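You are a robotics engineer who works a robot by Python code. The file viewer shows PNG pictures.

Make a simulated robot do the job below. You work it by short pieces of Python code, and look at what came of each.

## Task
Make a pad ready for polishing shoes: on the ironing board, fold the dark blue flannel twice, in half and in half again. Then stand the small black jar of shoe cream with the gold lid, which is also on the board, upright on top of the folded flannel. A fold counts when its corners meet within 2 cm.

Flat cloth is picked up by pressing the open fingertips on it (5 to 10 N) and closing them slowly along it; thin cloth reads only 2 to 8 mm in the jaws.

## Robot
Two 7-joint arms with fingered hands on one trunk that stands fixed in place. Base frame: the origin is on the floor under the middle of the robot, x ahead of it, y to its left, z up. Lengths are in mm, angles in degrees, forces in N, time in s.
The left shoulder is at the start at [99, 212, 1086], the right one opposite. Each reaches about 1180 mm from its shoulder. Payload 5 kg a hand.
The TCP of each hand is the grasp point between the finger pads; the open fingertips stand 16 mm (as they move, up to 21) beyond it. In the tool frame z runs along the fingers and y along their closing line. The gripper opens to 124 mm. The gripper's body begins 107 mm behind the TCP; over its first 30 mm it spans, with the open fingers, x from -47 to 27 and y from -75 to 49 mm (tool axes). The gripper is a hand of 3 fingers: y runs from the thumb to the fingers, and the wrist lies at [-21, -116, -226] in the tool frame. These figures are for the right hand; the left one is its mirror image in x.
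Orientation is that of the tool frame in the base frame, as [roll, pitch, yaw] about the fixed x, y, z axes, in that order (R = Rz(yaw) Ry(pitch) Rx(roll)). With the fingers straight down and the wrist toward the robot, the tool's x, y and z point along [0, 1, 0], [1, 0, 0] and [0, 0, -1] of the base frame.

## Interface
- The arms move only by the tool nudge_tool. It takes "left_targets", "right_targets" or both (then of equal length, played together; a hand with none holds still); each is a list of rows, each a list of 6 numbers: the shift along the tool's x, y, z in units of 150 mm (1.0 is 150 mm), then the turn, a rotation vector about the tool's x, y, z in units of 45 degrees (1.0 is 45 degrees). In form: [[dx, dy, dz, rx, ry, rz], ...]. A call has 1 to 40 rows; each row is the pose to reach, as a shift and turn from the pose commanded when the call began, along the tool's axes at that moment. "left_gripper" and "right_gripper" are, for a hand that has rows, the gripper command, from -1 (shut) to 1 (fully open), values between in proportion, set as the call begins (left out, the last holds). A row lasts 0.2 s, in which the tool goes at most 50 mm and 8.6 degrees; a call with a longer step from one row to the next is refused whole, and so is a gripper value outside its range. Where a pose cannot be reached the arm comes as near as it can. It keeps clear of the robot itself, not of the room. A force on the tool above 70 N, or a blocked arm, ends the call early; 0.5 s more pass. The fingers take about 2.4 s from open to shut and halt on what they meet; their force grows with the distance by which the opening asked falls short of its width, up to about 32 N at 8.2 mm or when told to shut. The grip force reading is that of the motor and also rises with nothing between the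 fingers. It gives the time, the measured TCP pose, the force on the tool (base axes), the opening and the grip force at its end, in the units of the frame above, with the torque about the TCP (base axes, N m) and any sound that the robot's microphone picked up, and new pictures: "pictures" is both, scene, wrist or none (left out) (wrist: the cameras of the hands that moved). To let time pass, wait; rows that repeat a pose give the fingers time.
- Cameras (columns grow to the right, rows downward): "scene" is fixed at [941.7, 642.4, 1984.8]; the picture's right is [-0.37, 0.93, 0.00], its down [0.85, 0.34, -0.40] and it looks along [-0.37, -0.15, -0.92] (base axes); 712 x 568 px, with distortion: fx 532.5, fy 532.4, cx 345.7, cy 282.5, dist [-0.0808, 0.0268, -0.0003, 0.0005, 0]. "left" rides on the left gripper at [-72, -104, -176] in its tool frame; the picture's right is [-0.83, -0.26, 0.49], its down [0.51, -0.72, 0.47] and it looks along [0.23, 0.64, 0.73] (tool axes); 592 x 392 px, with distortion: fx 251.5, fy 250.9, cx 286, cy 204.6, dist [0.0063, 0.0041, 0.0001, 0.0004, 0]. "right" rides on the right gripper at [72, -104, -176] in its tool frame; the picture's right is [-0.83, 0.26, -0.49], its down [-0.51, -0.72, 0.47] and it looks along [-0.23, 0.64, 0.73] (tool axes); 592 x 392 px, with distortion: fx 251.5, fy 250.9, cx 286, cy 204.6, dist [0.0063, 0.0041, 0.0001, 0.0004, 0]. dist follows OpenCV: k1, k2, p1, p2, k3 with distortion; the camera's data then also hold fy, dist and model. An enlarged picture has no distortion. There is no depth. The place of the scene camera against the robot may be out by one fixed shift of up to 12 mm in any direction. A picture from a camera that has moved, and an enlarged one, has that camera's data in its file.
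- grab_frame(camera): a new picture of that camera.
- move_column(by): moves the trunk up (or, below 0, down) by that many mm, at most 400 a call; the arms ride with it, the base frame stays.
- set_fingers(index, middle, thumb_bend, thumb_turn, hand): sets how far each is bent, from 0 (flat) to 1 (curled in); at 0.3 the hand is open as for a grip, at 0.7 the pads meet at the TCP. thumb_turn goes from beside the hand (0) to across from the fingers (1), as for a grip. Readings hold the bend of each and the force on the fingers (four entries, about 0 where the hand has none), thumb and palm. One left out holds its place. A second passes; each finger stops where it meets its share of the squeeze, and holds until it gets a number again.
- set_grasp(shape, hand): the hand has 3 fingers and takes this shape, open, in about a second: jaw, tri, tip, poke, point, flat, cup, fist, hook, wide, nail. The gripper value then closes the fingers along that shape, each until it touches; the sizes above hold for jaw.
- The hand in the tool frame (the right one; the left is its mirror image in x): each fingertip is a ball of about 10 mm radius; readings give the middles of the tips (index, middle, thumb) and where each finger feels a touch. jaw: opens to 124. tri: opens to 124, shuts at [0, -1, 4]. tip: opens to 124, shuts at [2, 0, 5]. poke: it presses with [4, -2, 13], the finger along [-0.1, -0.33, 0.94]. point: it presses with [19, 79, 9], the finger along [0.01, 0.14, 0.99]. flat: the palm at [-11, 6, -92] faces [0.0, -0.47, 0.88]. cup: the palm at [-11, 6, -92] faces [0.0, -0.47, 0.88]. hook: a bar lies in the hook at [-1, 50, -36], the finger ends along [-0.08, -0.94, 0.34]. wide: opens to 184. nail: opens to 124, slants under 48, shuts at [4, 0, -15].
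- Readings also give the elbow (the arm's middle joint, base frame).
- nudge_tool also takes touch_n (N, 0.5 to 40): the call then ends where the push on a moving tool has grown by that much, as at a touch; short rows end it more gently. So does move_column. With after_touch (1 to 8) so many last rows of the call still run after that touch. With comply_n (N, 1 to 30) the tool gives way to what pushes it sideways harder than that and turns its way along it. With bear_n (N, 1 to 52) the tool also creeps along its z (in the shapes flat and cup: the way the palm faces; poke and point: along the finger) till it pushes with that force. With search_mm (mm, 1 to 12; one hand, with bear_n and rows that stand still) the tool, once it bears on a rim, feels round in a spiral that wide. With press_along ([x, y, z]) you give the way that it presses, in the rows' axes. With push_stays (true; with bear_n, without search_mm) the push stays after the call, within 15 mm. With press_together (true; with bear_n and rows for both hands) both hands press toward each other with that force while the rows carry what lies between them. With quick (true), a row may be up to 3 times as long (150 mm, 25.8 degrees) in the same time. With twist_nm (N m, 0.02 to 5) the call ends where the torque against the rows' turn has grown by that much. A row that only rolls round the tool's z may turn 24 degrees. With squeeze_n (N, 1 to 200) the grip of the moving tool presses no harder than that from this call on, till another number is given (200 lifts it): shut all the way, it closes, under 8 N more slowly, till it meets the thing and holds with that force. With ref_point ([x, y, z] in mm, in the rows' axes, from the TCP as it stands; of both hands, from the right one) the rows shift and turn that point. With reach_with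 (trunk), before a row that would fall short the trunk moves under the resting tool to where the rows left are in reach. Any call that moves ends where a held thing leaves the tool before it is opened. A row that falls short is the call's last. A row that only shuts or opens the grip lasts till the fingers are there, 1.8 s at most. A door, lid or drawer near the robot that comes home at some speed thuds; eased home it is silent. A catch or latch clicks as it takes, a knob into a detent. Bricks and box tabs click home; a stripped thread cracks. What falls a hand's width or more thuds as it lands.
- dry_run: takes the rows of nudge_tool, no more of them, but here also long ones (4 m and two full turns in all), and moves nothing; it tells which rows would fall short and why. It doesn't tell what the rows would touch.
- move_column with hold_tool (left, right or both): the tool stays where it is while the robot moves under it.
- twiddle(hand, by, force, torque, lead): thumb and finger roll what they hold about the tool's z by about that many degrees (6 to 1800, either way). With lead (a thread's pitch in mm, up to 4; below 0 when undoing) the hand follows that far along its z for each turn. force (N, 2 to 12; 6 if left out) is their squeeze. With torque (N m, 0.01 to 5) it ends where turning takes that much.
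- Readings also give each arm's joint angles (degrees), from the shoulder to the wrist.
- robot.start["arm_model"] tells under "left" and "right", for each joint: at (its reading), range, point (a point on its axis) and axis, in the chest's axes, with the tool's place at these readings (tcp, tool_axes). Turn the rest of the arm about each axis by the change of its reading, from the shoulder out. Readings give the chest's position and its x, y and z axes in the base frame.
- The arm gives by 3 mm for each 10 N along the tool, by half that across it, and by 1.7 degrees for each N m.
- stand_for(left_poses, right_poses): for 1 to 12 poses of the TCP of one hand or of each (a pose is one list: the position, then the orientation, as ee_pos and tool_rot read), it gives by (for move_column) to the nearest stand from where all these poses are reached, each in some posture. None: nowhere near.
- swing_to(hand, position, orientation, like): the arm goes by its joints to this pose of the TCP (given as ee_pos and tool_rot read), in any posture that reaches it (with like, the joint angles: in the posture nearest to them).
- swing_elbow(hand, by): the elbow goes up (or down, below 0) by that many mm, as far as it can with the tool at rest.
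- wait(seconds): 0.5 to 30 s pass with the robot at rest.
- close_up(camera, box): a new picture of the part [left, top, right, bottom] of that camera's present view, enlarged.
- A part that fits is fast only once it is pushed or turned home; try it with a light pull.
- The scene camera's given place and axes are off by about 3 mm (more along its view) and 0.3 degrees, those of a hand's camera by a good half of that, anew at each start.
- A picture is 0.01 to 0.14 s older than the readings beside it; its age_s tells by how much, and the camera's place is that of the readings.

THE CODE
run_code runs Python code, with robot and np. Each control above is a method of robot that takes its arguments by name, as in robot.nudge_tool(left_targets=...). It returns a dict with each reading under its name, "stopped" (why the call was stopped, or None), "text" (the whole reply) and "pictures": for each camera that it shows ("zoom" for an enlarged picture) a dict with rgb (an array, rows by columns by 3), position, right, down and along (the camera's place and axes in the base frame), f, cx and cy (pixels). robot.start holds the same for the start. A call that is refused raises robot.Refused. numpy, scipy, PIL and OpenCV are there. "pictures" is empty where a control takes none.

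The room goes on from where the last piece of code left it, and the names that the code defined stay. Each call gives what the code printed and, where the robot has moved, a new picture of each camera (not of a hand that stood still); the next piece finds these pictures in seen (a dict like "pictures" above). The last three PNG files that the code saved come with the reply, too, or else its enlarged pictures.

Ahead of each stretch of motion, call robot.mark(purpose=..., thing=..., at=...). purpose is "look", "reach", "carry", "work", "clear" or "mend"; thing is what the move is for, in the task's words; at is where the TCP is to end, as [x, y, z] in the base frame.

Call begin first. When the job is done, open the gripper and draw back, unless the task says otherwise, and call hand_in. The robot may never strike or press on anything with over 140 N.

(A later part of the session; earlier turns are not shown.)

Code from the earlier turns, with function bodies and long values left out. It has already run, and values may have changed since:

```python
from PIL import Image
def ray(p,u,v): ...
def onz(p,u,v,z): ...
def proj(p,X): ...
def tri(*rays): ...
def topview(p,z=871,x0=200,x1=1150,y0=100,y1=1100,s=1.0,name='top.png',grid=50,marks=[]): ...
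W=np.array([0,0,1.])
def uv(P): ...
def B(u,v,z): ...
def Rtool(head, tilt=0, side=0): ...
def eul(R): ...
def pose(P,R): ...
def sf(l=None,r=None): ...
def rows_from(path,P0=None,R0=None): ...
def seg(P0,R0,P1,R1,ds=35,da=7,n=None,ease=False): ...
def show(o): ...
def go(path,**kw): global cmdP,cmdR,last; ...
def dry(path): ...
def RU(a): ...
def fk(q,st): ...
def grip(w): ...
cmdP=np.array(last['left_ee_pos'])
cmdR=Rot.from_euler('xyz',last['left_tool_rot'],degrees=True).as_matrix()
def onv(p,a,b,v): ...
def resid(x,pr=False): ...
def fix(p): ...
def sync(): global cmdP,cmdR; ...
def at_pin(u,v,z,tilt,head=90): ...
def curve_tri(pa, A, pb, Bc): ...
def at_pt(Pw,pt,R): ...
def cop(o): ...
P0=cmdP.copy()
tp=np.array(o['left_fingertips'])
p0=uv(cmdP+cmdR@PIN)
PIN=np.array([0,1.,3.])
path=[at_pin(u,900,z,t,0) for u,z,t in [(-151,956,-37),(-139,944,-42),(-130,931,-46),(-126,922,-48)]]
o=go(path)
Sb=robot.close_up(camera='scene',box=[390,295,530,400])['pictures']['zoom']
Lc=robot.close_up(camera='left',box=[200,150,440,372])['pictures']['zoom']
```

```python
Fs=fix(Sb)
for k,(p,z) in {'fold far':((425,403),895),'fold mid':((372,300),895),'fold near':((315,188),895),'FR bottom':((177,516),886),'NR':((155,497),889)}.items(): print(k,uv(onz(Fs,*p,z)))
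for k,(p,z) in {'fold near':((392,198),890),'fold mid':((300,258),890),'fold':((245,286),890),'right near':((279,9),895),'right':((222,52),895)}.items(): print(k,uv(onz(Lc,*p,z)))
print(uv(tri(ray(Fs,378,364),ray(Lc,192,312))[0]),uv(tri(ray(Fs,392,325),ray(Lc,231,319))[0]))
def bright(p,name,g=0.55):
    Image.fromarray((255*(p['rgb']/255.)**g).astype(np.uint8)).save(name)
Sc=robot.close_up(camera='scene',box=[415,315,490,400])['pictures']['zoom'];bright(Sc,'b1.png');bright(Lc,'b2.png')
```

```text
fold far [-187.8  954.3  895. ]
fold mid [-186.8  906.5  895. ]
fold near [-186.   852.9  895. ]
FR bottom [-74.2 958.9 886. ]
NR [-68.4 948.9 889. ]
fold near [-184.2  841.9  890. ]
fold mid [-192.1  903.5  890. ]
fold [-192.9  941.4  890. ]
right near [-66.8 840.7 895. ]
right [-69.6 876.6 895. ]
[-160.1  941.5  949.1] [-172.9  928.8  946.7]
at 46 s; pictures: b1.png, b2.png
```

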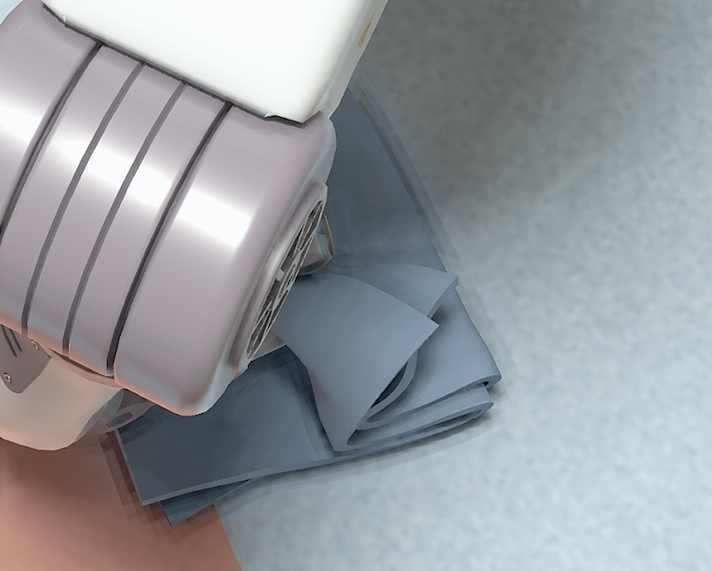

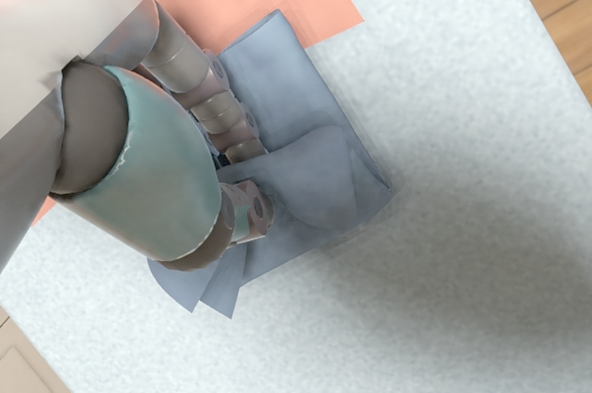

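```python
robot.mark(purpose='clear',thing='dark blue flannel',at=list(B(-50,900,935)))
path=[at_pin(u,900,z,t,0) for u,z,t in [(-124,923,-47),(-122,924,-45),(-119,924,-43),(-112,924,-39),(-103,924,-35)]]
o=go(path,left_gripper=grip(32))
Sb=robot.close_up(camera='scene',box=[390,295,530,400])['pictures']['zoom']
Lc=robot.close_up(camera='left',box=[200,150,440,372])['pictures']['zoom']
bright(Sb,'b1.png',0.7);bright(Lc,'b2.png',0.7)
```

```text
t 47.3 stopped None uv [-103.4  900.2  925.5] rot [-145.1, 0.2, 43.1] F [0.4, 0.5, 1.1] w 31.7 gf 0.2
 ff [0.0, 0.0, 0.1, 0.1, 0.0, 0.0] tips [[(-85.0), (892.1), (906.2)], [(-84.6), (915.9), (906.6)], [(-127.6), (900.0), (937.9)]] q [-48.4, 102.0, 59.9, 83.6, 96.5, -74.9, -43.2] elb [198.4, 672.7, 1277.0]
at 47 s; pictures: scene, left, b1.png, b2.png
```

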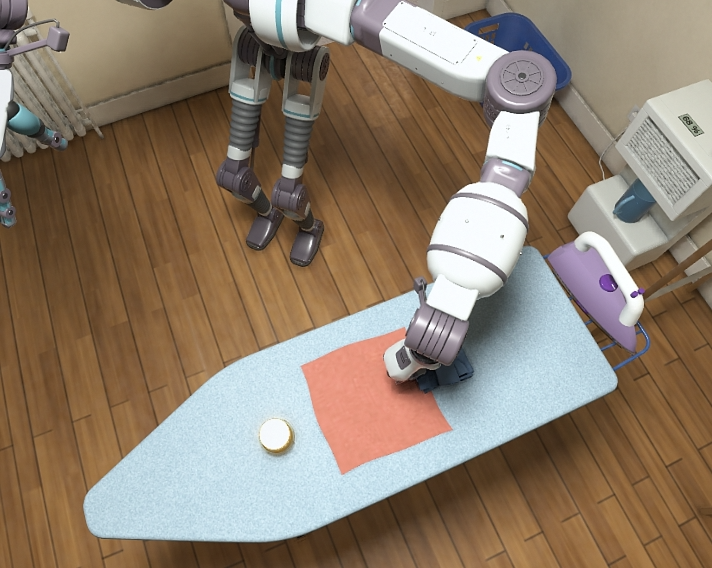

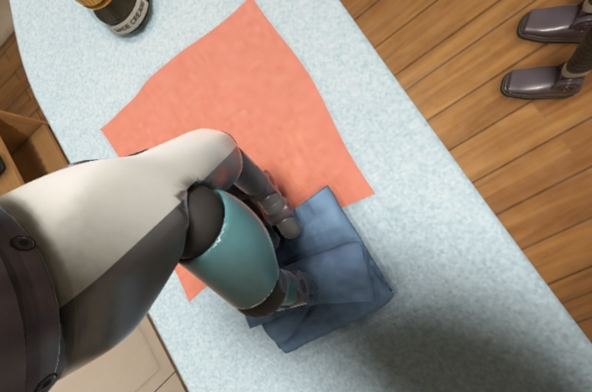

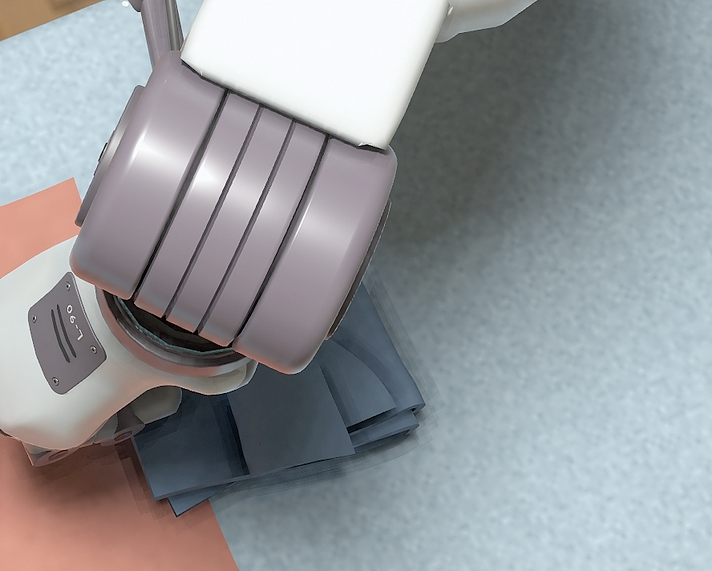

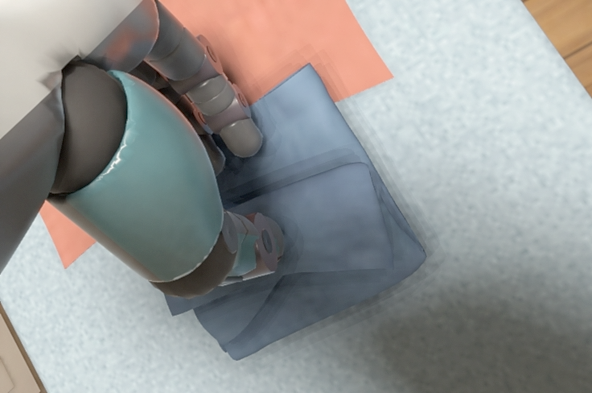

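```python
Fs=fix(Sb)
X,e=tri(ray(Fs,354,450),ray(Lc,173,315));print('top flap far corner',uv(X),e)
X,e=tri(ray(Fs,425,403),ray(Lc,236,360));print('fold far',uv(X),e)
for z in (905,915,925):
    print(z,'hinge far',uv(onz(Fs,248,472,z)),'c1',uv(onz(Fs,354,450,z)),'c2',uv(onz(Fs,397,406,z)),'near c',uv(onz(Lc,392,267,z)),'hinge near',uv(onz(Lc,365,163,z)),'edge mid',uv(onz(Lc,285,273,z)),'hinge mid',uv(onz(Lc,250,200,z)))
Sc=robot.close_up(camera='scene',box=[415,335,490,400])['pictures']['zoom'];bright(Sc,'b1.png')
Ld=robot.close_up(camera='left',box=[240,225,400,360])['pictures']['zoom'];bright(Ld,'b2.png',0.7)
print(uv(Lc['position']))
```

```text
top flap far corner [-144.6  965.   919.6] [0.050348896564462224, 0.05034889656420921]
fold far [-185.3  955.4  902. ] [0.23333512796440664, 0.23333512796464023]
905 hinge far [-104.5  955.6  905. ] c1 [-148.7  962.9  905. ] c2 [-173.3  952.8  905. ] near c [-173.8  856.6  905. ] hinge near [-124.1  842.1  905. ] edge mid [-154.4  905.8  905. ] hinge mid [-113.5  902.9  905. ]
915 hinge far [-102.   957.2  915. ] c1 [-145.8  964.4  915. ] c2 [-170.1  954.3  915. ] near c [-170.   855.4  915. ] hinge near [-122.5  841.5  915. ] edge mid [-151.5  902.4  915. ] hinge mid [-112.3  899.6  915. ]
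925 hinge far [-99.5 958.7 925. ] c1 [-142.9  965.8  925. ] c2 [-167.   955.8  925. ] near c [-166.2  854.1  925. ] hinge near [-120.8  840.9  925. ] edge mid [-148.5  898.9  925. ] hinge mid [-111.2  896.3  925. ]
[ -87.6  828.2 1130.8]
at 47 s; pictures: b1.png, b2.png
```

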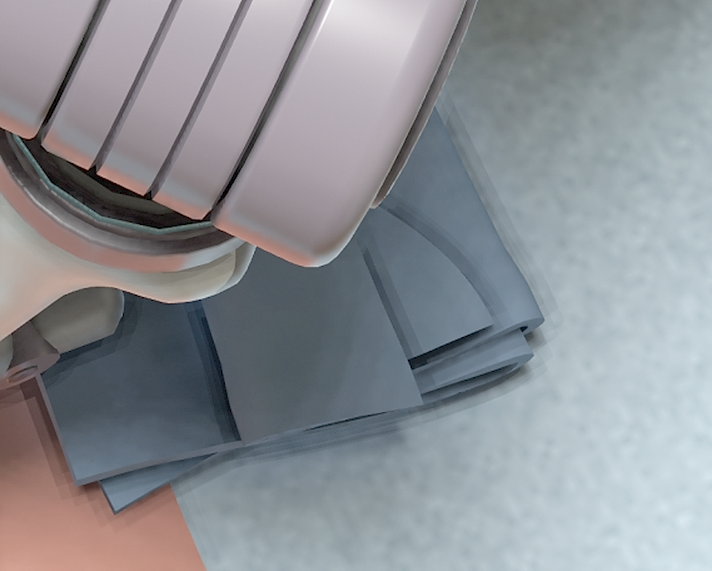

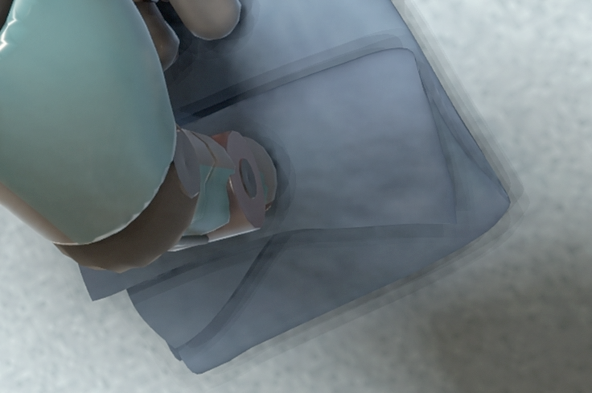

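```python
robot.mark(purpose='mend',thing='dark blue flannel',at=list(B(-177,898,908)))
R5=Rtool(0,5)
path=[(B(u,899,z),Rtool(0,t)) for u,z,t in [(-101,940,-30),(-105,955,-23),(-122,961,-15),(-146,958,-8),(-166,949,-1),(-176,936,4),(-177.5,925,5)]]
o=go(path,left_gripper=-1,squeeze_n=10)
Sb=robot.close_up(camera='scene',box=[390,295,530,400])['pictures']['zoom']
Lc=robot.close_up(camera='left',box=[200,150,440,372])['pictures']['zoom']
bright(Sb,'b1.png',0.7);bright(Lc,'b2.png',0.7)
```

```text
t 49.4 stopped None uv [-180.3  899.7  923.2] rot [174.8, 0.1, 43.0] F [-0.7, 0.3, 0.2] w 0.0 gf 9.4
 ff [0.0, 0.0, 0.0, 0.0, 0.0, 0.2] tips [[(-175.2), (892.4), (918.8)], [(-177.3), (915.2), (919.4)], [(-188.1), (900.8), (920.1)]] q [-44.8, 84.8, 57.3, 76.6, 134.1, -63.9, -80.2] elb [58.8, 689.8, 1240.5]
at 49 s; pictures: scene, left, b1.png, b2.png
```

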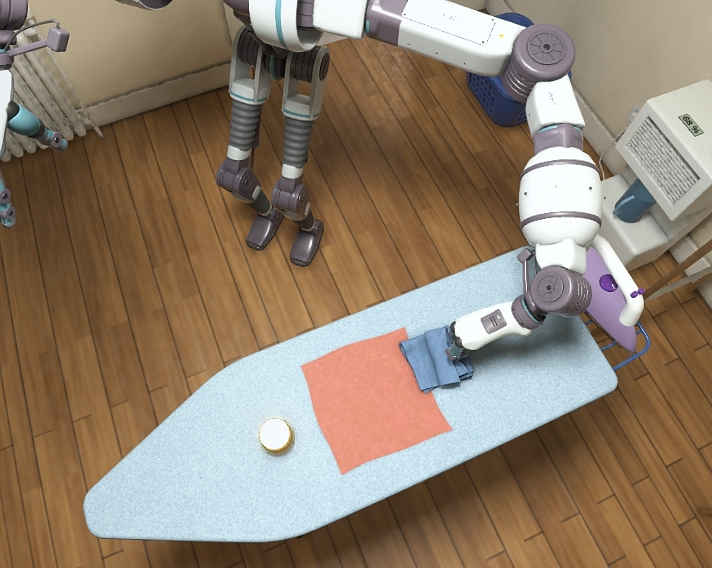

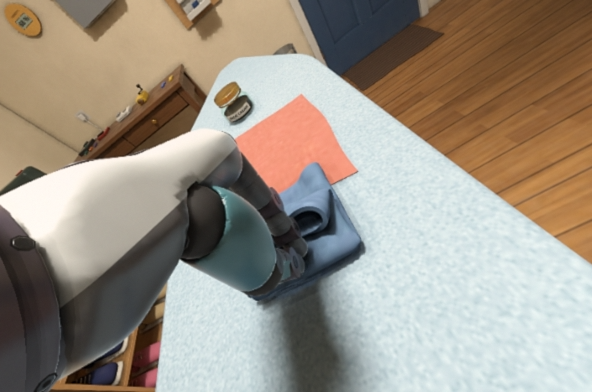

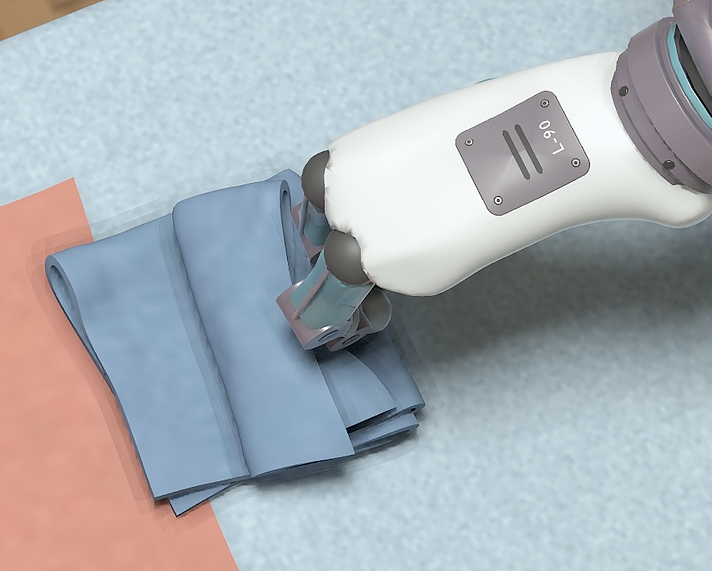

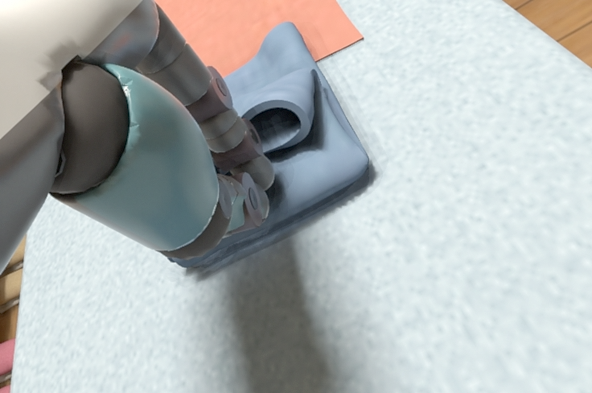

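```python
o=go([(B(u,898,z),R5) for u,z in [(-172,918),(-170,913),(-170,909),(-170,905),(-170,902),(-170,900)]],touch_n=2)
print(cop(o))
Sb=robot.close_up(camera='scene',box=[390,295,530,400])['pictures']['zoom']
Lc=robot.close_up(camera='left',box=[200,150,440,372])['pictures']['zoom']
bright(Sb,'b1.png',0.7);bright(Lc,'b2.png',0.7)
```

```text
t 51.1 stopped stopped in row 5 (left hand): the force on the tool changed by as much as was asked; the commanded pose now lies on the row's line, as far along as the tool got uv [-170.3  899.7  908.3] rot [174.9, 0.0, 43.0] F [0.8, 0.9, 1.7] w 0.0 gf 9.9
 ff [0.0, 0.0, 0.0, 0.0, 0.1, 0.0] tips [[(-166.0), (891.0), (904.3)], [(-168.7), (915.8), (905.8)], [(-178.2), (900.8), (905.2)]] q [-45.0, 85.6, 55.0, 77.0, 135.5, -61.5, -81.2] elb [66.4, 690.8, 1238.8]
('Fz', np.float64(1.7), 'Fu', np.float64(-0.1), 'Fv', np.float64(1.2), 'cop u', np.float64(7.7), 'cop v', np.float64(16.9))
at 51 s; pictures: scene, left, b1.png, b2.png
```

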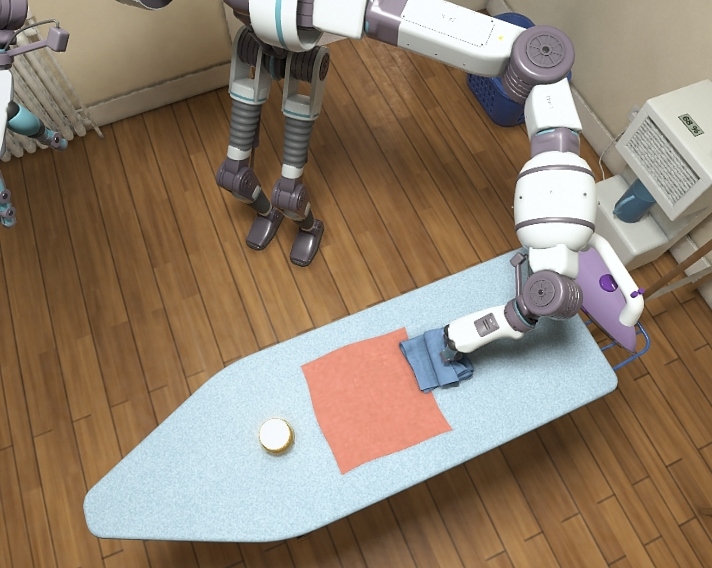

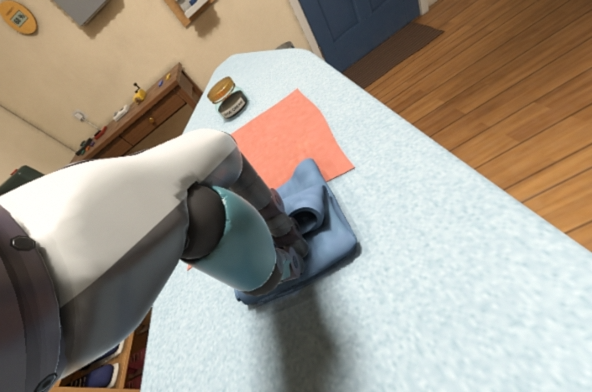

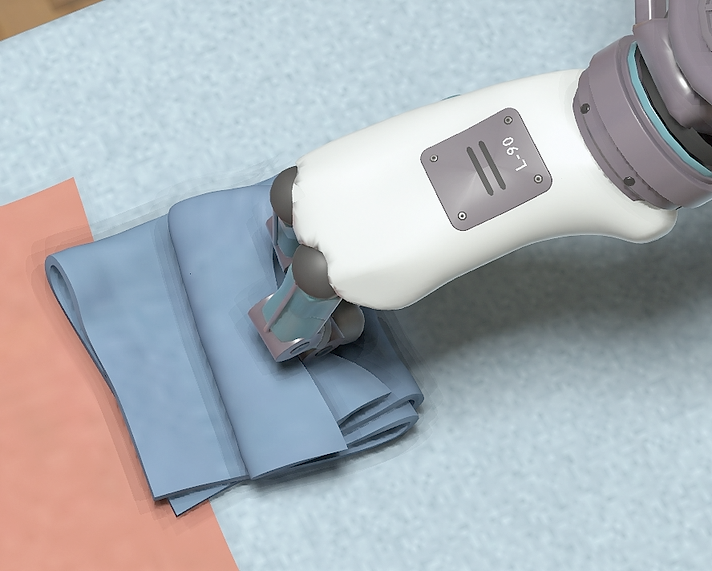

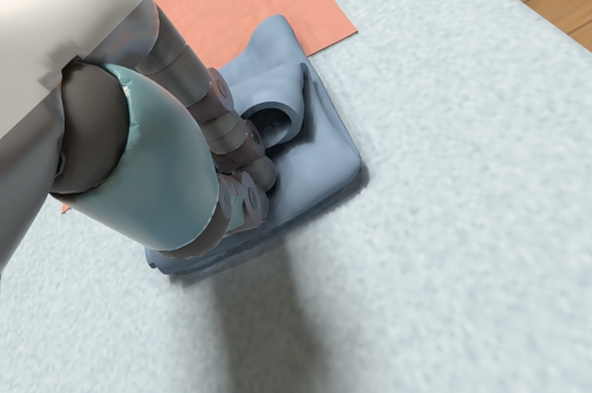

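```python
o=robot.set_fingers(index=0.2,middle=0.2,hand='left');last=o;show(o);print(o['left_bend'],cop(o))
Sb=robot.close_up(camera='scene',box=[390,295,530,400])['pictures']['zoom']
Lc=robot.close_up(camera='left',box=[200,110,440,332])['pictures']['zoom']
bright(Sb,'b1.png',0.7);bright(Lc,'b2.png',0.7)
```

```text
t 52.4 stopped None uv [-171.7  897.8  907.8] rot [174.8, 0.1, 43.0] F [-1.4, 2.1, 3.1] w 3.5 gf 0.1
 ff [0.0, 0.1, 0.0, 0.0, 0.0, 0.1] tips [[(-155.8), (889.5), (901.0)], [(-153.8), (913.4), (900.4)], [(-171.7), (898.1), (907.3)]] q [-44.9, 85.5, 55.1, 77.0, 135.5, -61.6, -81.2] elb [64.6, 692.3, 1238.4]
[0.61, 0.63, 0.72, 1.0] ('Fz', np.float64(3.1), 'Fu', np.float64(-2.5), 'Fv', np.float64(0.4), 'cop u', np.float64(13.7), 'cop v', np.float64(0.5))
at 53 s; pictures: scene, left, b1.png, b2.png
```

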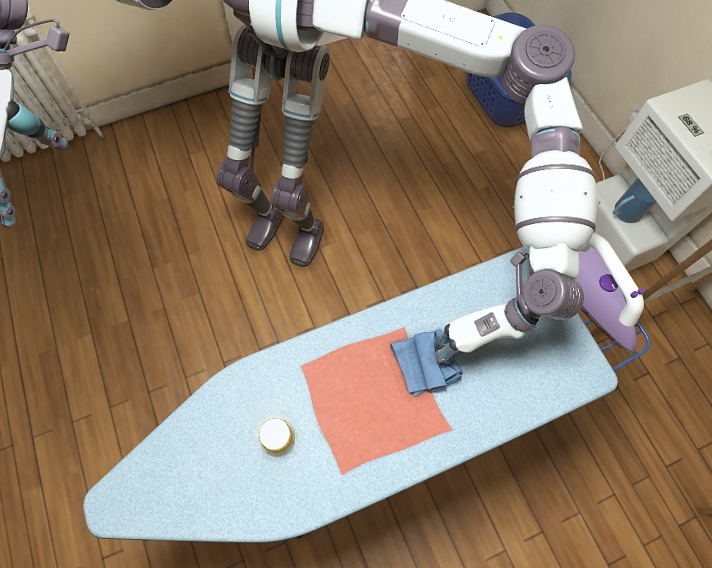

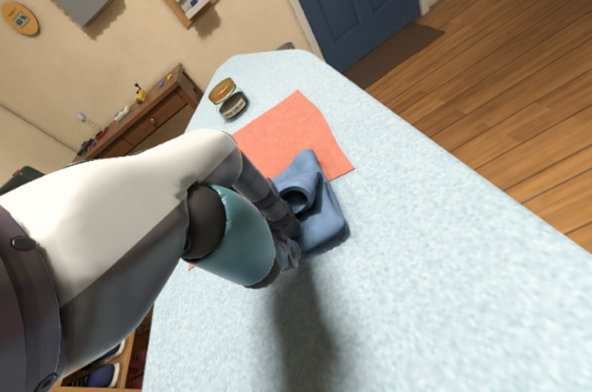

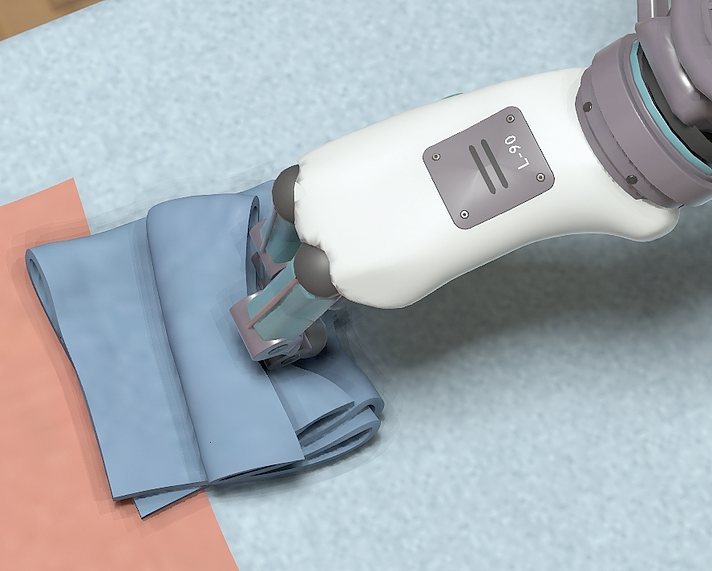

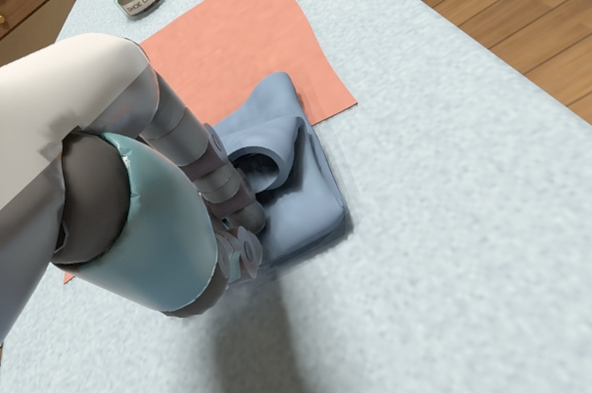

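```python
sync()
robot.mark(purpose='mend',thing='dark blue flannel',at=list(B(-115,899,913)))
path=[]
for w in (0,10,20,30,40,50,60,70,80,90,96):
    t=np.interp(w,[0,30,60,100],[9,8.5,6.5,5]);R=Rtool(0,t)
    path.append(at_pt(B(-173,899,903.5),np.array([0,-10-w/2 if w else -6,3.5]),R))
o=go(path,left_gripper=grip(96))
print(cop(o))
Sb=robot.close_up(camera='scene',box=[390,295,530,400])['pictures']['zoom']
Lc=robot.close_up(camera='left',box=[200,150,440,372])['pictures']['zoom']
bright(Sb,'b1.png',0.7);bright(Lc,'b2.png',0.7)
```

```text
t 56.5 stopped None uv [-115.2  901.   909.9] rot [174.8, -0.2, 43.2] F [0.0, -0.1, 0.7] w 96.0 gf 0.1
 ff [0.0, 0.0, 0.0, 0.0, 0.0, 0.0] tips [[(-58.2), (892.2), (910.3)], [(-57.3), (917.8), (911.4)], [(-173.1), (901.9), (901.2)]] q [-44.0, 89.1, 53.0, 79.5, 135.8, -57.0, -77.6] elb [94.9, 692.1, 1244.3]
('Fz', np.float64(0.7), 'Fu', np.float64(0.1), 'Fv', np.float64(-0.1), 'cop u', np.float64(11.8), 'cop v', np.float64(-50.1))
at 57 s; pictures: scene, left, b1.png, b2.png
```

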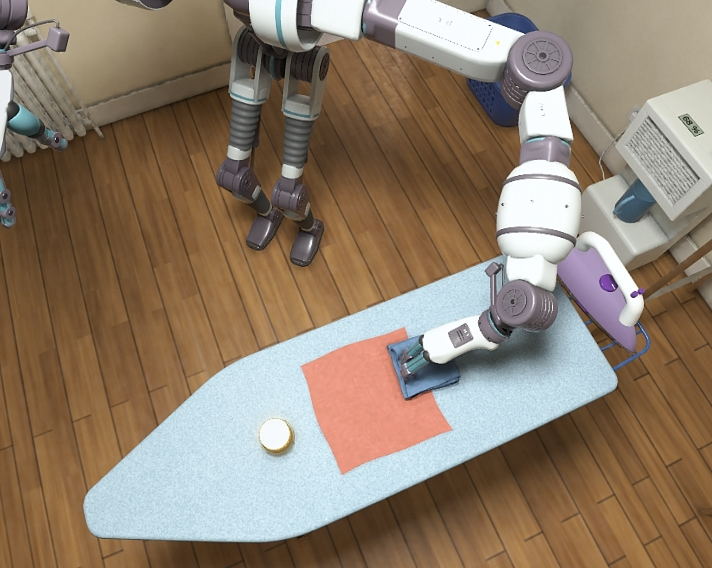

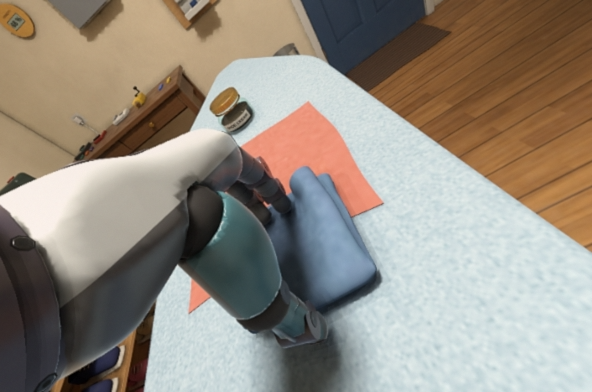

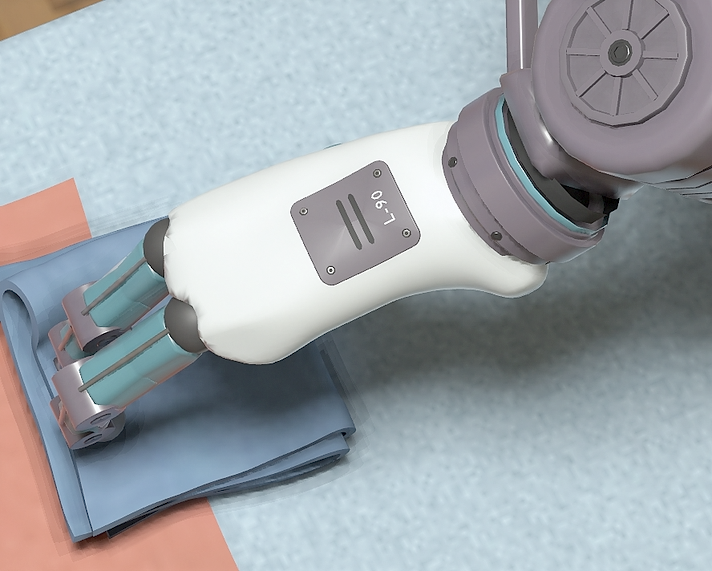

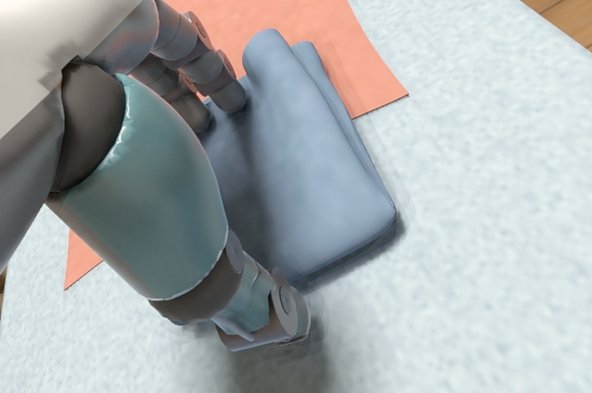

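```python
robot.mark(purpose='clear',thing='dark blue flannel',at=list(B(-100,860,990)))
o=go([(B(-115,900,922),R5),(B(-114,897,942),Rtool(2,5)),(B(-110,885,968),Rtool(8,5)),(B(-100,862,990),Rtool(15,5))],left_gripper=grip(110))
Sb=robot.close_up(camera='scene',box=[370,320,488,414])['pictures']['zoom']
Lc=robot.close_up(camera='left',box=[200,170,440,392])['pictures']['zoom']
bright(Sb,'b1.png',0.8);bright(Lc,'b2.png',0.8)
```

```text
t 58.0 stopped None uv [-99.7 864.5 989.5] rot [175.2, -0.1, 58.3] F [0.8, -0.7, -0.4] w 110.7 gf 0.1
 ff [0.1, 0.0, 0.0, 0.0, 0.0, 0.0] tips [[(-34.4), (873.8), (989.8)], [(-40.9), (897.7), (989.2)], [(-162.6), (847.4), (979.8)]] q [-42.0, 79.3, 65.6, 96.3, 113.4, -55.2, -44.3] elb [20.3, 687.1, 1225.7]
at 58 s; pictures: scene, left, b1.png, b2.png
```

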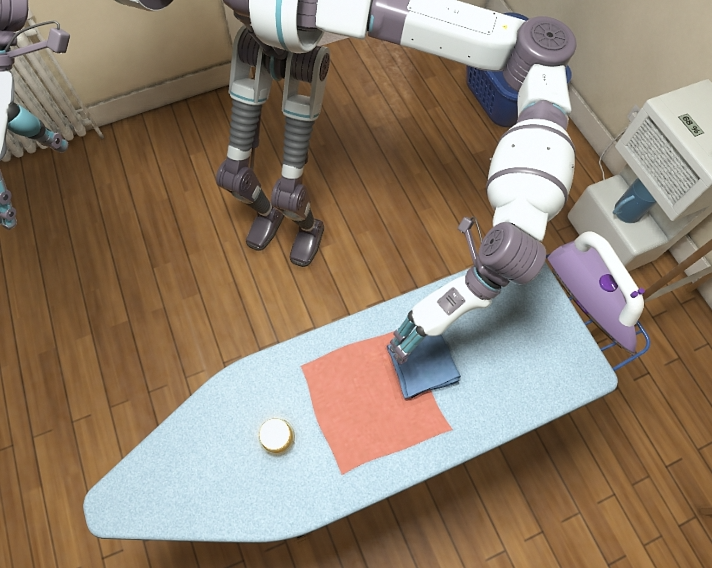

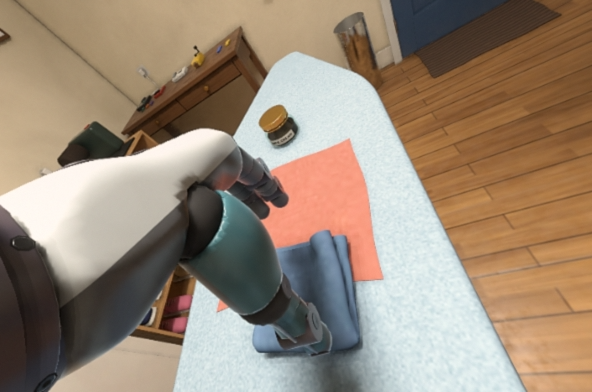

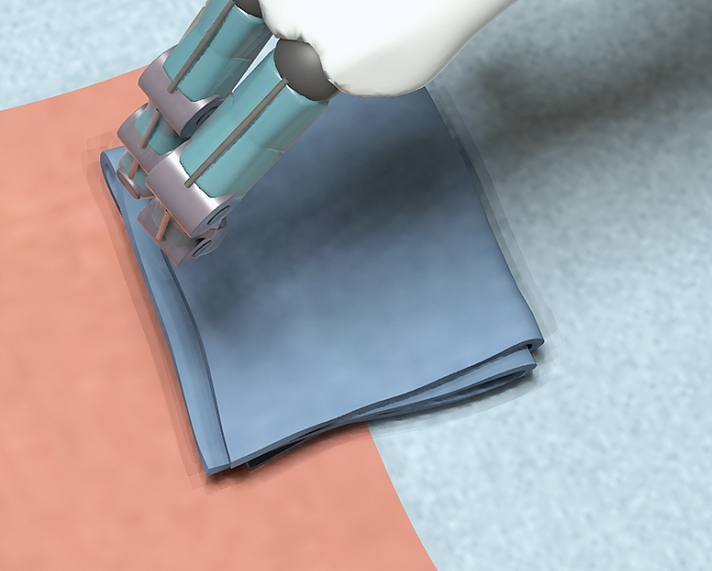

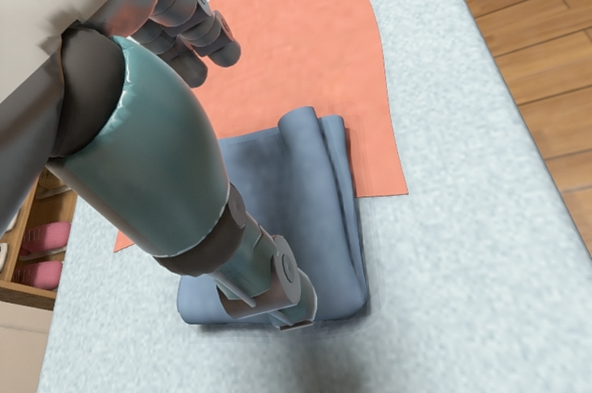

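```python
Fs=fix(Sb)
Sc=robot.close_up(camera='scene',box=[392,378,432,410])['pictures']['zoom'];bright(Sc,'b1.png',0.7)
C={}
for k,(p,z) in {'bottom':((250,466),887),'third':((207,470),894),'top':((231,461),898),'fold2 far outer':((543,342),900),'fold2 far lower':((535,368),890),'fold1 lower right':((101,152),895)}.items():
    C[k]=uv(onz(Fs,*p,z));print(k,C[k])
for k,(p,z) in {'upper loop':((300,106),912),'lower loop':((333,115),897),'lower loop side':((345,125),890),'upper loop side':((316,112),905),'near fold2':((367,305),892),'far fold2':((180,320),895)}.items(): print(k,uv(onz(Lc,*p,z)))
Lj=robot.close_up(camera='left',box=[240,95,320,155])['pictures']['zoom'];bright(Lj,'b2.png',1)
Sj=robot.close_up(camera='scene',box=[240,408,312,466])['pictures']['zoom'];bright(Sj,'b3.png',1)
```

```text
bottom [-45.1 955.9 887. ]
third [-29.5 952.9 894. ]
top [-37.7 953.6 898. ]
fold2 far outer [-154.3  954.9  900. ]
fold2 far lower [-150.6  960.7  890. ]
fold1 lower right [-39.3 836.2 895. ]
upper loop [-30.9 860.2 912. ]
lower loop [-35.5 842.6 897. ]
lower loop side [-41.4 837.4 890. ]
upper loop side [-34.6 851.7 905. ]
near fold2 [-151.5  840.5  892. ]
far fold2 [-151.4  962.6  895. ]
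at 58 s; pictures: b1.png, b2.png, b3.png
```

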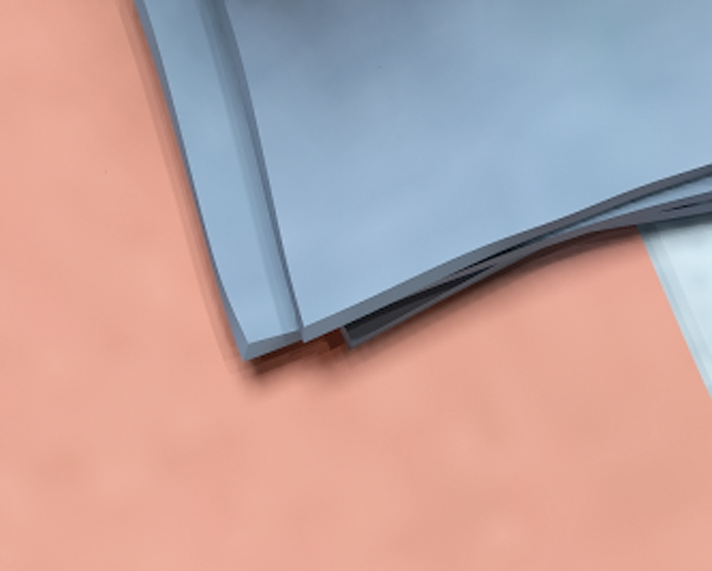

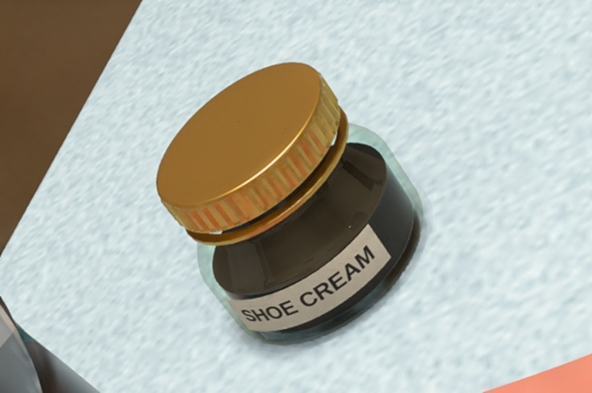

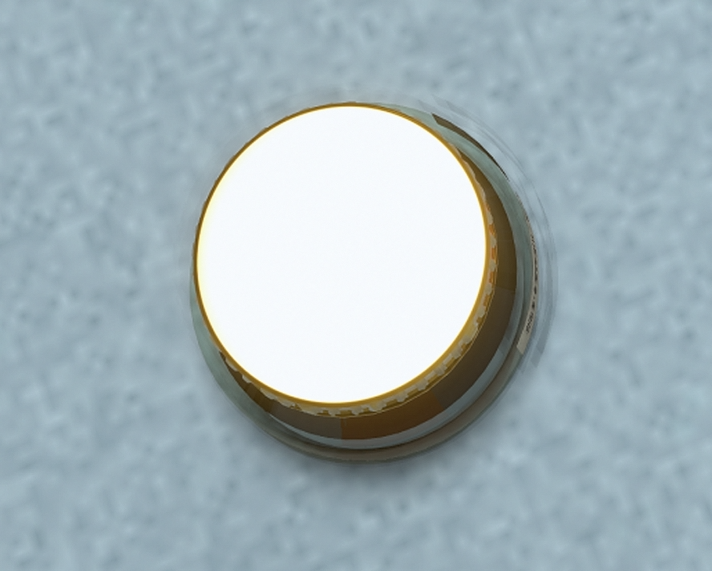

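```python
for k,(p,z) in {'third mid':((165,335),896),'third 2':((186,400),895),'top mid':((200,335),900)}.items(): print(k,uv(onz(Fs,*p,z)))
robot.mark(purpose='work',thing='dark blue flannel',at=list(B(-60,912,912)))
FT=np.array([3.3,35,4.6]);Rp=Rtool(3,-22)
Tp=at_pt(B(-8,916,915),FT,Rp)
path=seg(cmdP,cmdR,Tp[0]+W*25,Rp,ds=25,da=6)+[Tp]
dry(path)
o=go(path,left_gripper=grip(50))
Sb=robot.close_up(camera='scene',box=[370,320,488,414])['pictures']['zoom']
Lc=robot.close_up(camera='left',box=[220,170,440,380])['pictures']['zoom']
bright(Sb,'b1.png',0.8);bright(Lc,'b2.png',0.8)
```

```text
third mid [-34.3 905.2 896. ]
third 2 [-32.2 928.4 895. ]
top mid [-44.8 910.3 900. ]
every row is in reach
left fingertips at the last pose, as now bent (base frame): [[677.0, 604.0, 901.0], [694.0, 622.0, 901.0], [596.0, 694.0, 951.0]]
t 59.9 stopped None uv [-37.9 910.1 926.2] rot [-157.8, 0.0, 46.3] F [-0.5, -0.9, 0.8] w 49.0 gf 0.0
 ff [0.0, 0.0, 0.0, 0.0, 0.0, 0.0] tips [[(-8.6), (903.5), (908.7)], [(-9.0), (926.6), (909.4)], [(-71.8), (908.5), (937.1)]] q [-46.9, 103.4, 58.2, 81.9, 106.8, -65.1, -43.8] elb [207.8, 667.5, 1283.4]
at 60 s; pictures: scene, left, b1.png, b2.png
```

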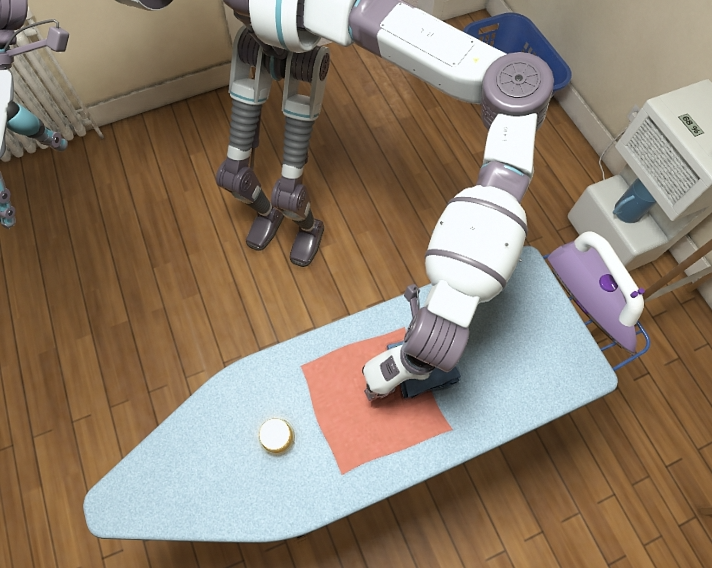

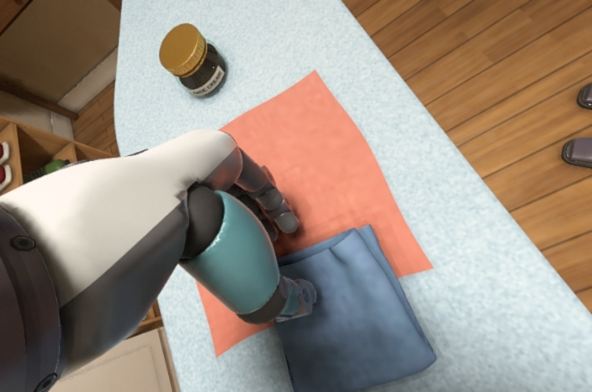

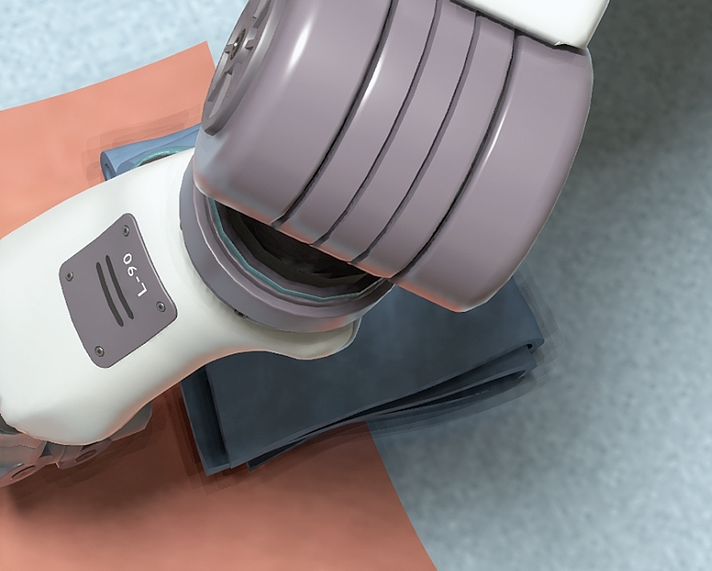

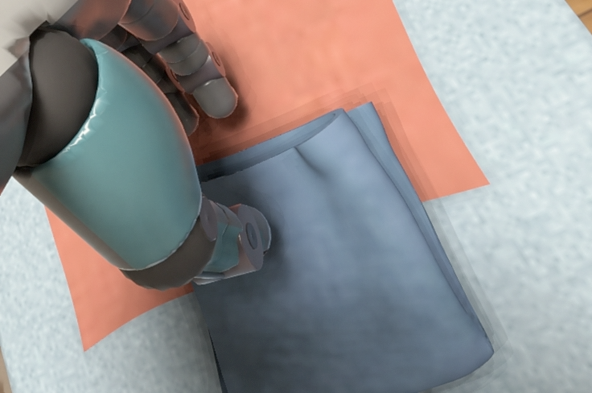

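```python
print(uv(Lc['position']))
for k,(p,z) in {'upper':((342,108),904),'lower':((371,101),889),'third':((200,167),895),'third':((260,142),897),'top':((200,182),900)}.items(): print(k,uv(onz(Lc,*p,z)))
path=[at_pt(B(u,916,z),FT,Rp) for u,z in [(-11,906),(-15,899),(-19,896.5),(-23,896),(-27,896),(-30,896)]]
o=go(path,touch_n=4)
Sb=robot.close_up(camera='scene',box=[370,320,488,414])['pictures']['zoom']
Lc=robot.close_up(camera='left',box=[220,170,440,380])['pictures']['zoom']
bright(Sb,'b1.png',0.6);bright(Lc,'b2.png',0.8)
```

```text
[ -63.9  836.4 1132.2]
upper [-37.3 849.9 904. ]
lower [-38.5 836.8 889. ]
third [-34.3 894.5 897. ]
top [-40.  931.8 900. ]
t 61.7 stopped None uv [-60.7 912.  912.5] rot [-157.9, 0.0, 46.3] F [0.0, -1.1, 0.6] w 49.4 gf 0.0
 ff [0.0, 0.1, 0.1, 0.0, 0.0, 0.1] tips [[(-30.5), (904.2), (895.7)], [(-30.5), (928.6), (894.5)], [(-95.1), (909.9), (922.6)]] q [-45.9, 102.2, 55.3, 81.4, 107.6, -63.5, -46.2] elb [201.4, 672.8, 1281.4]
at 62 s; pictures: scene, left, b1.png, b2.png
```

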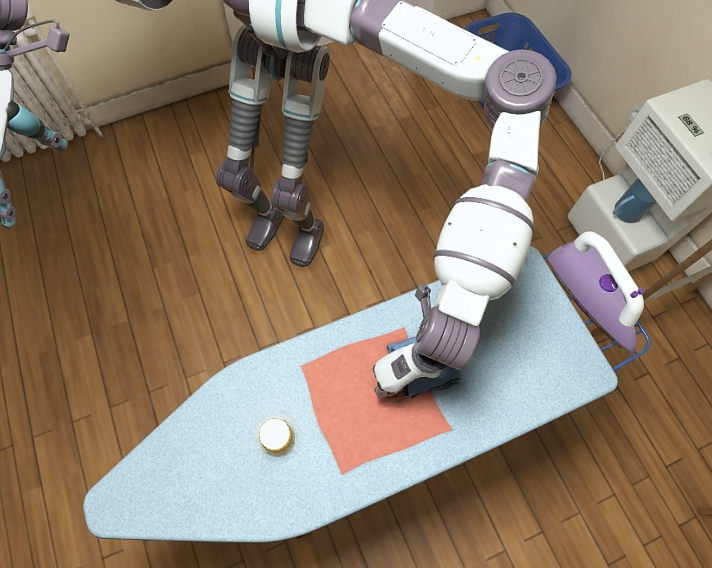

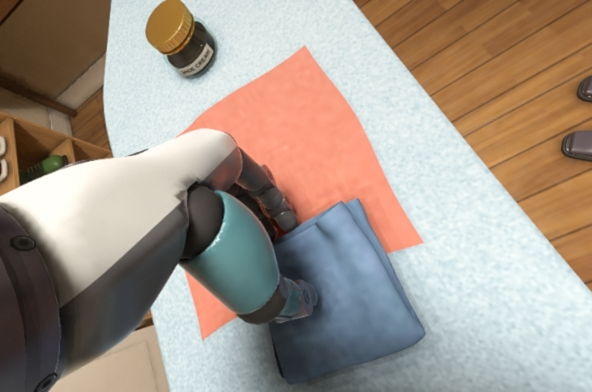

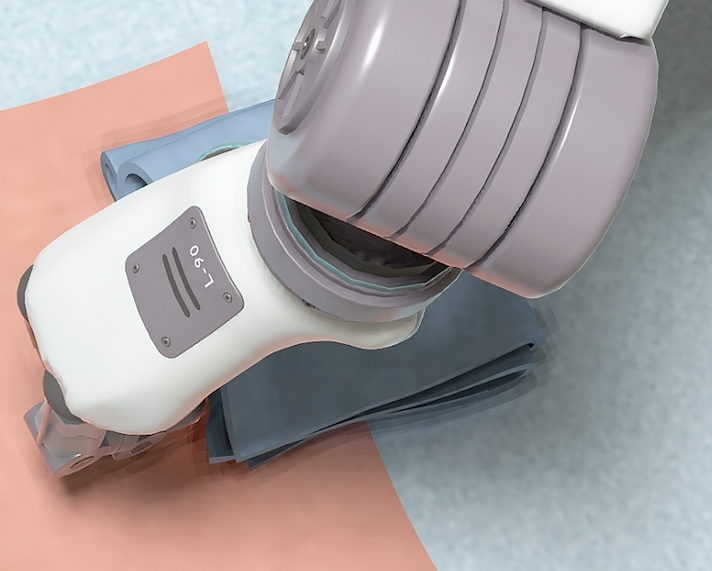

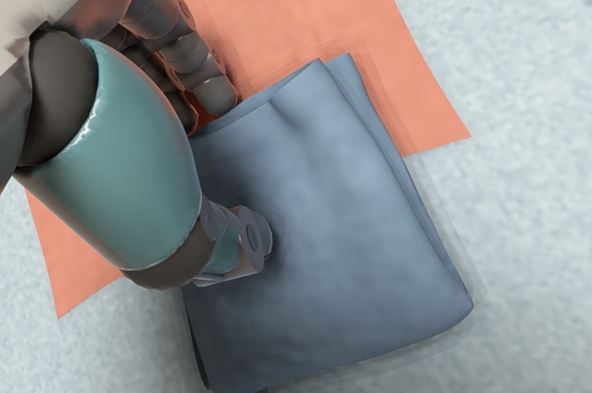

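```python
path=[at_pt(B(u,v,z),FT,Rp) for u,v,z in [(-33.5,915.5,897),(-37,914.5,897)]]
o=go(path,touch_n=4)
Sb=robot.close_up(camera='scene',box=[370,320,488,414])['pictures']['zoom']
Lc=robot.close_up(camera='left',box=[220,170,440,380])['pictures']['zoom']
bright(Sb,'b1.png',0.6);bright(Lc,'b2.png',0.8)
```

```text
t 62.6 stopped None uv [-66.9 910.1 914. ] rot [-157.9, 0.0, 46.3] F [-0.6, 0.8, -0.8] w 49.4 gf 0.1
 ff [0.1, 0.1, 0.0, 0.1, 0.0, 0.1] tips [[(-36.7), (902.3), (897.2)], [(-36.7), (926.8), (896.0)], [(-101.3), (908.0), (924.1)]] q [-45.6, 101.5, 55.2, 81.7, 107.3, -63.8, -46.5] elb [191.5, 674.2, 1282.5]
at 63 s; pictures: scene, left, b1.png, b2.png
```

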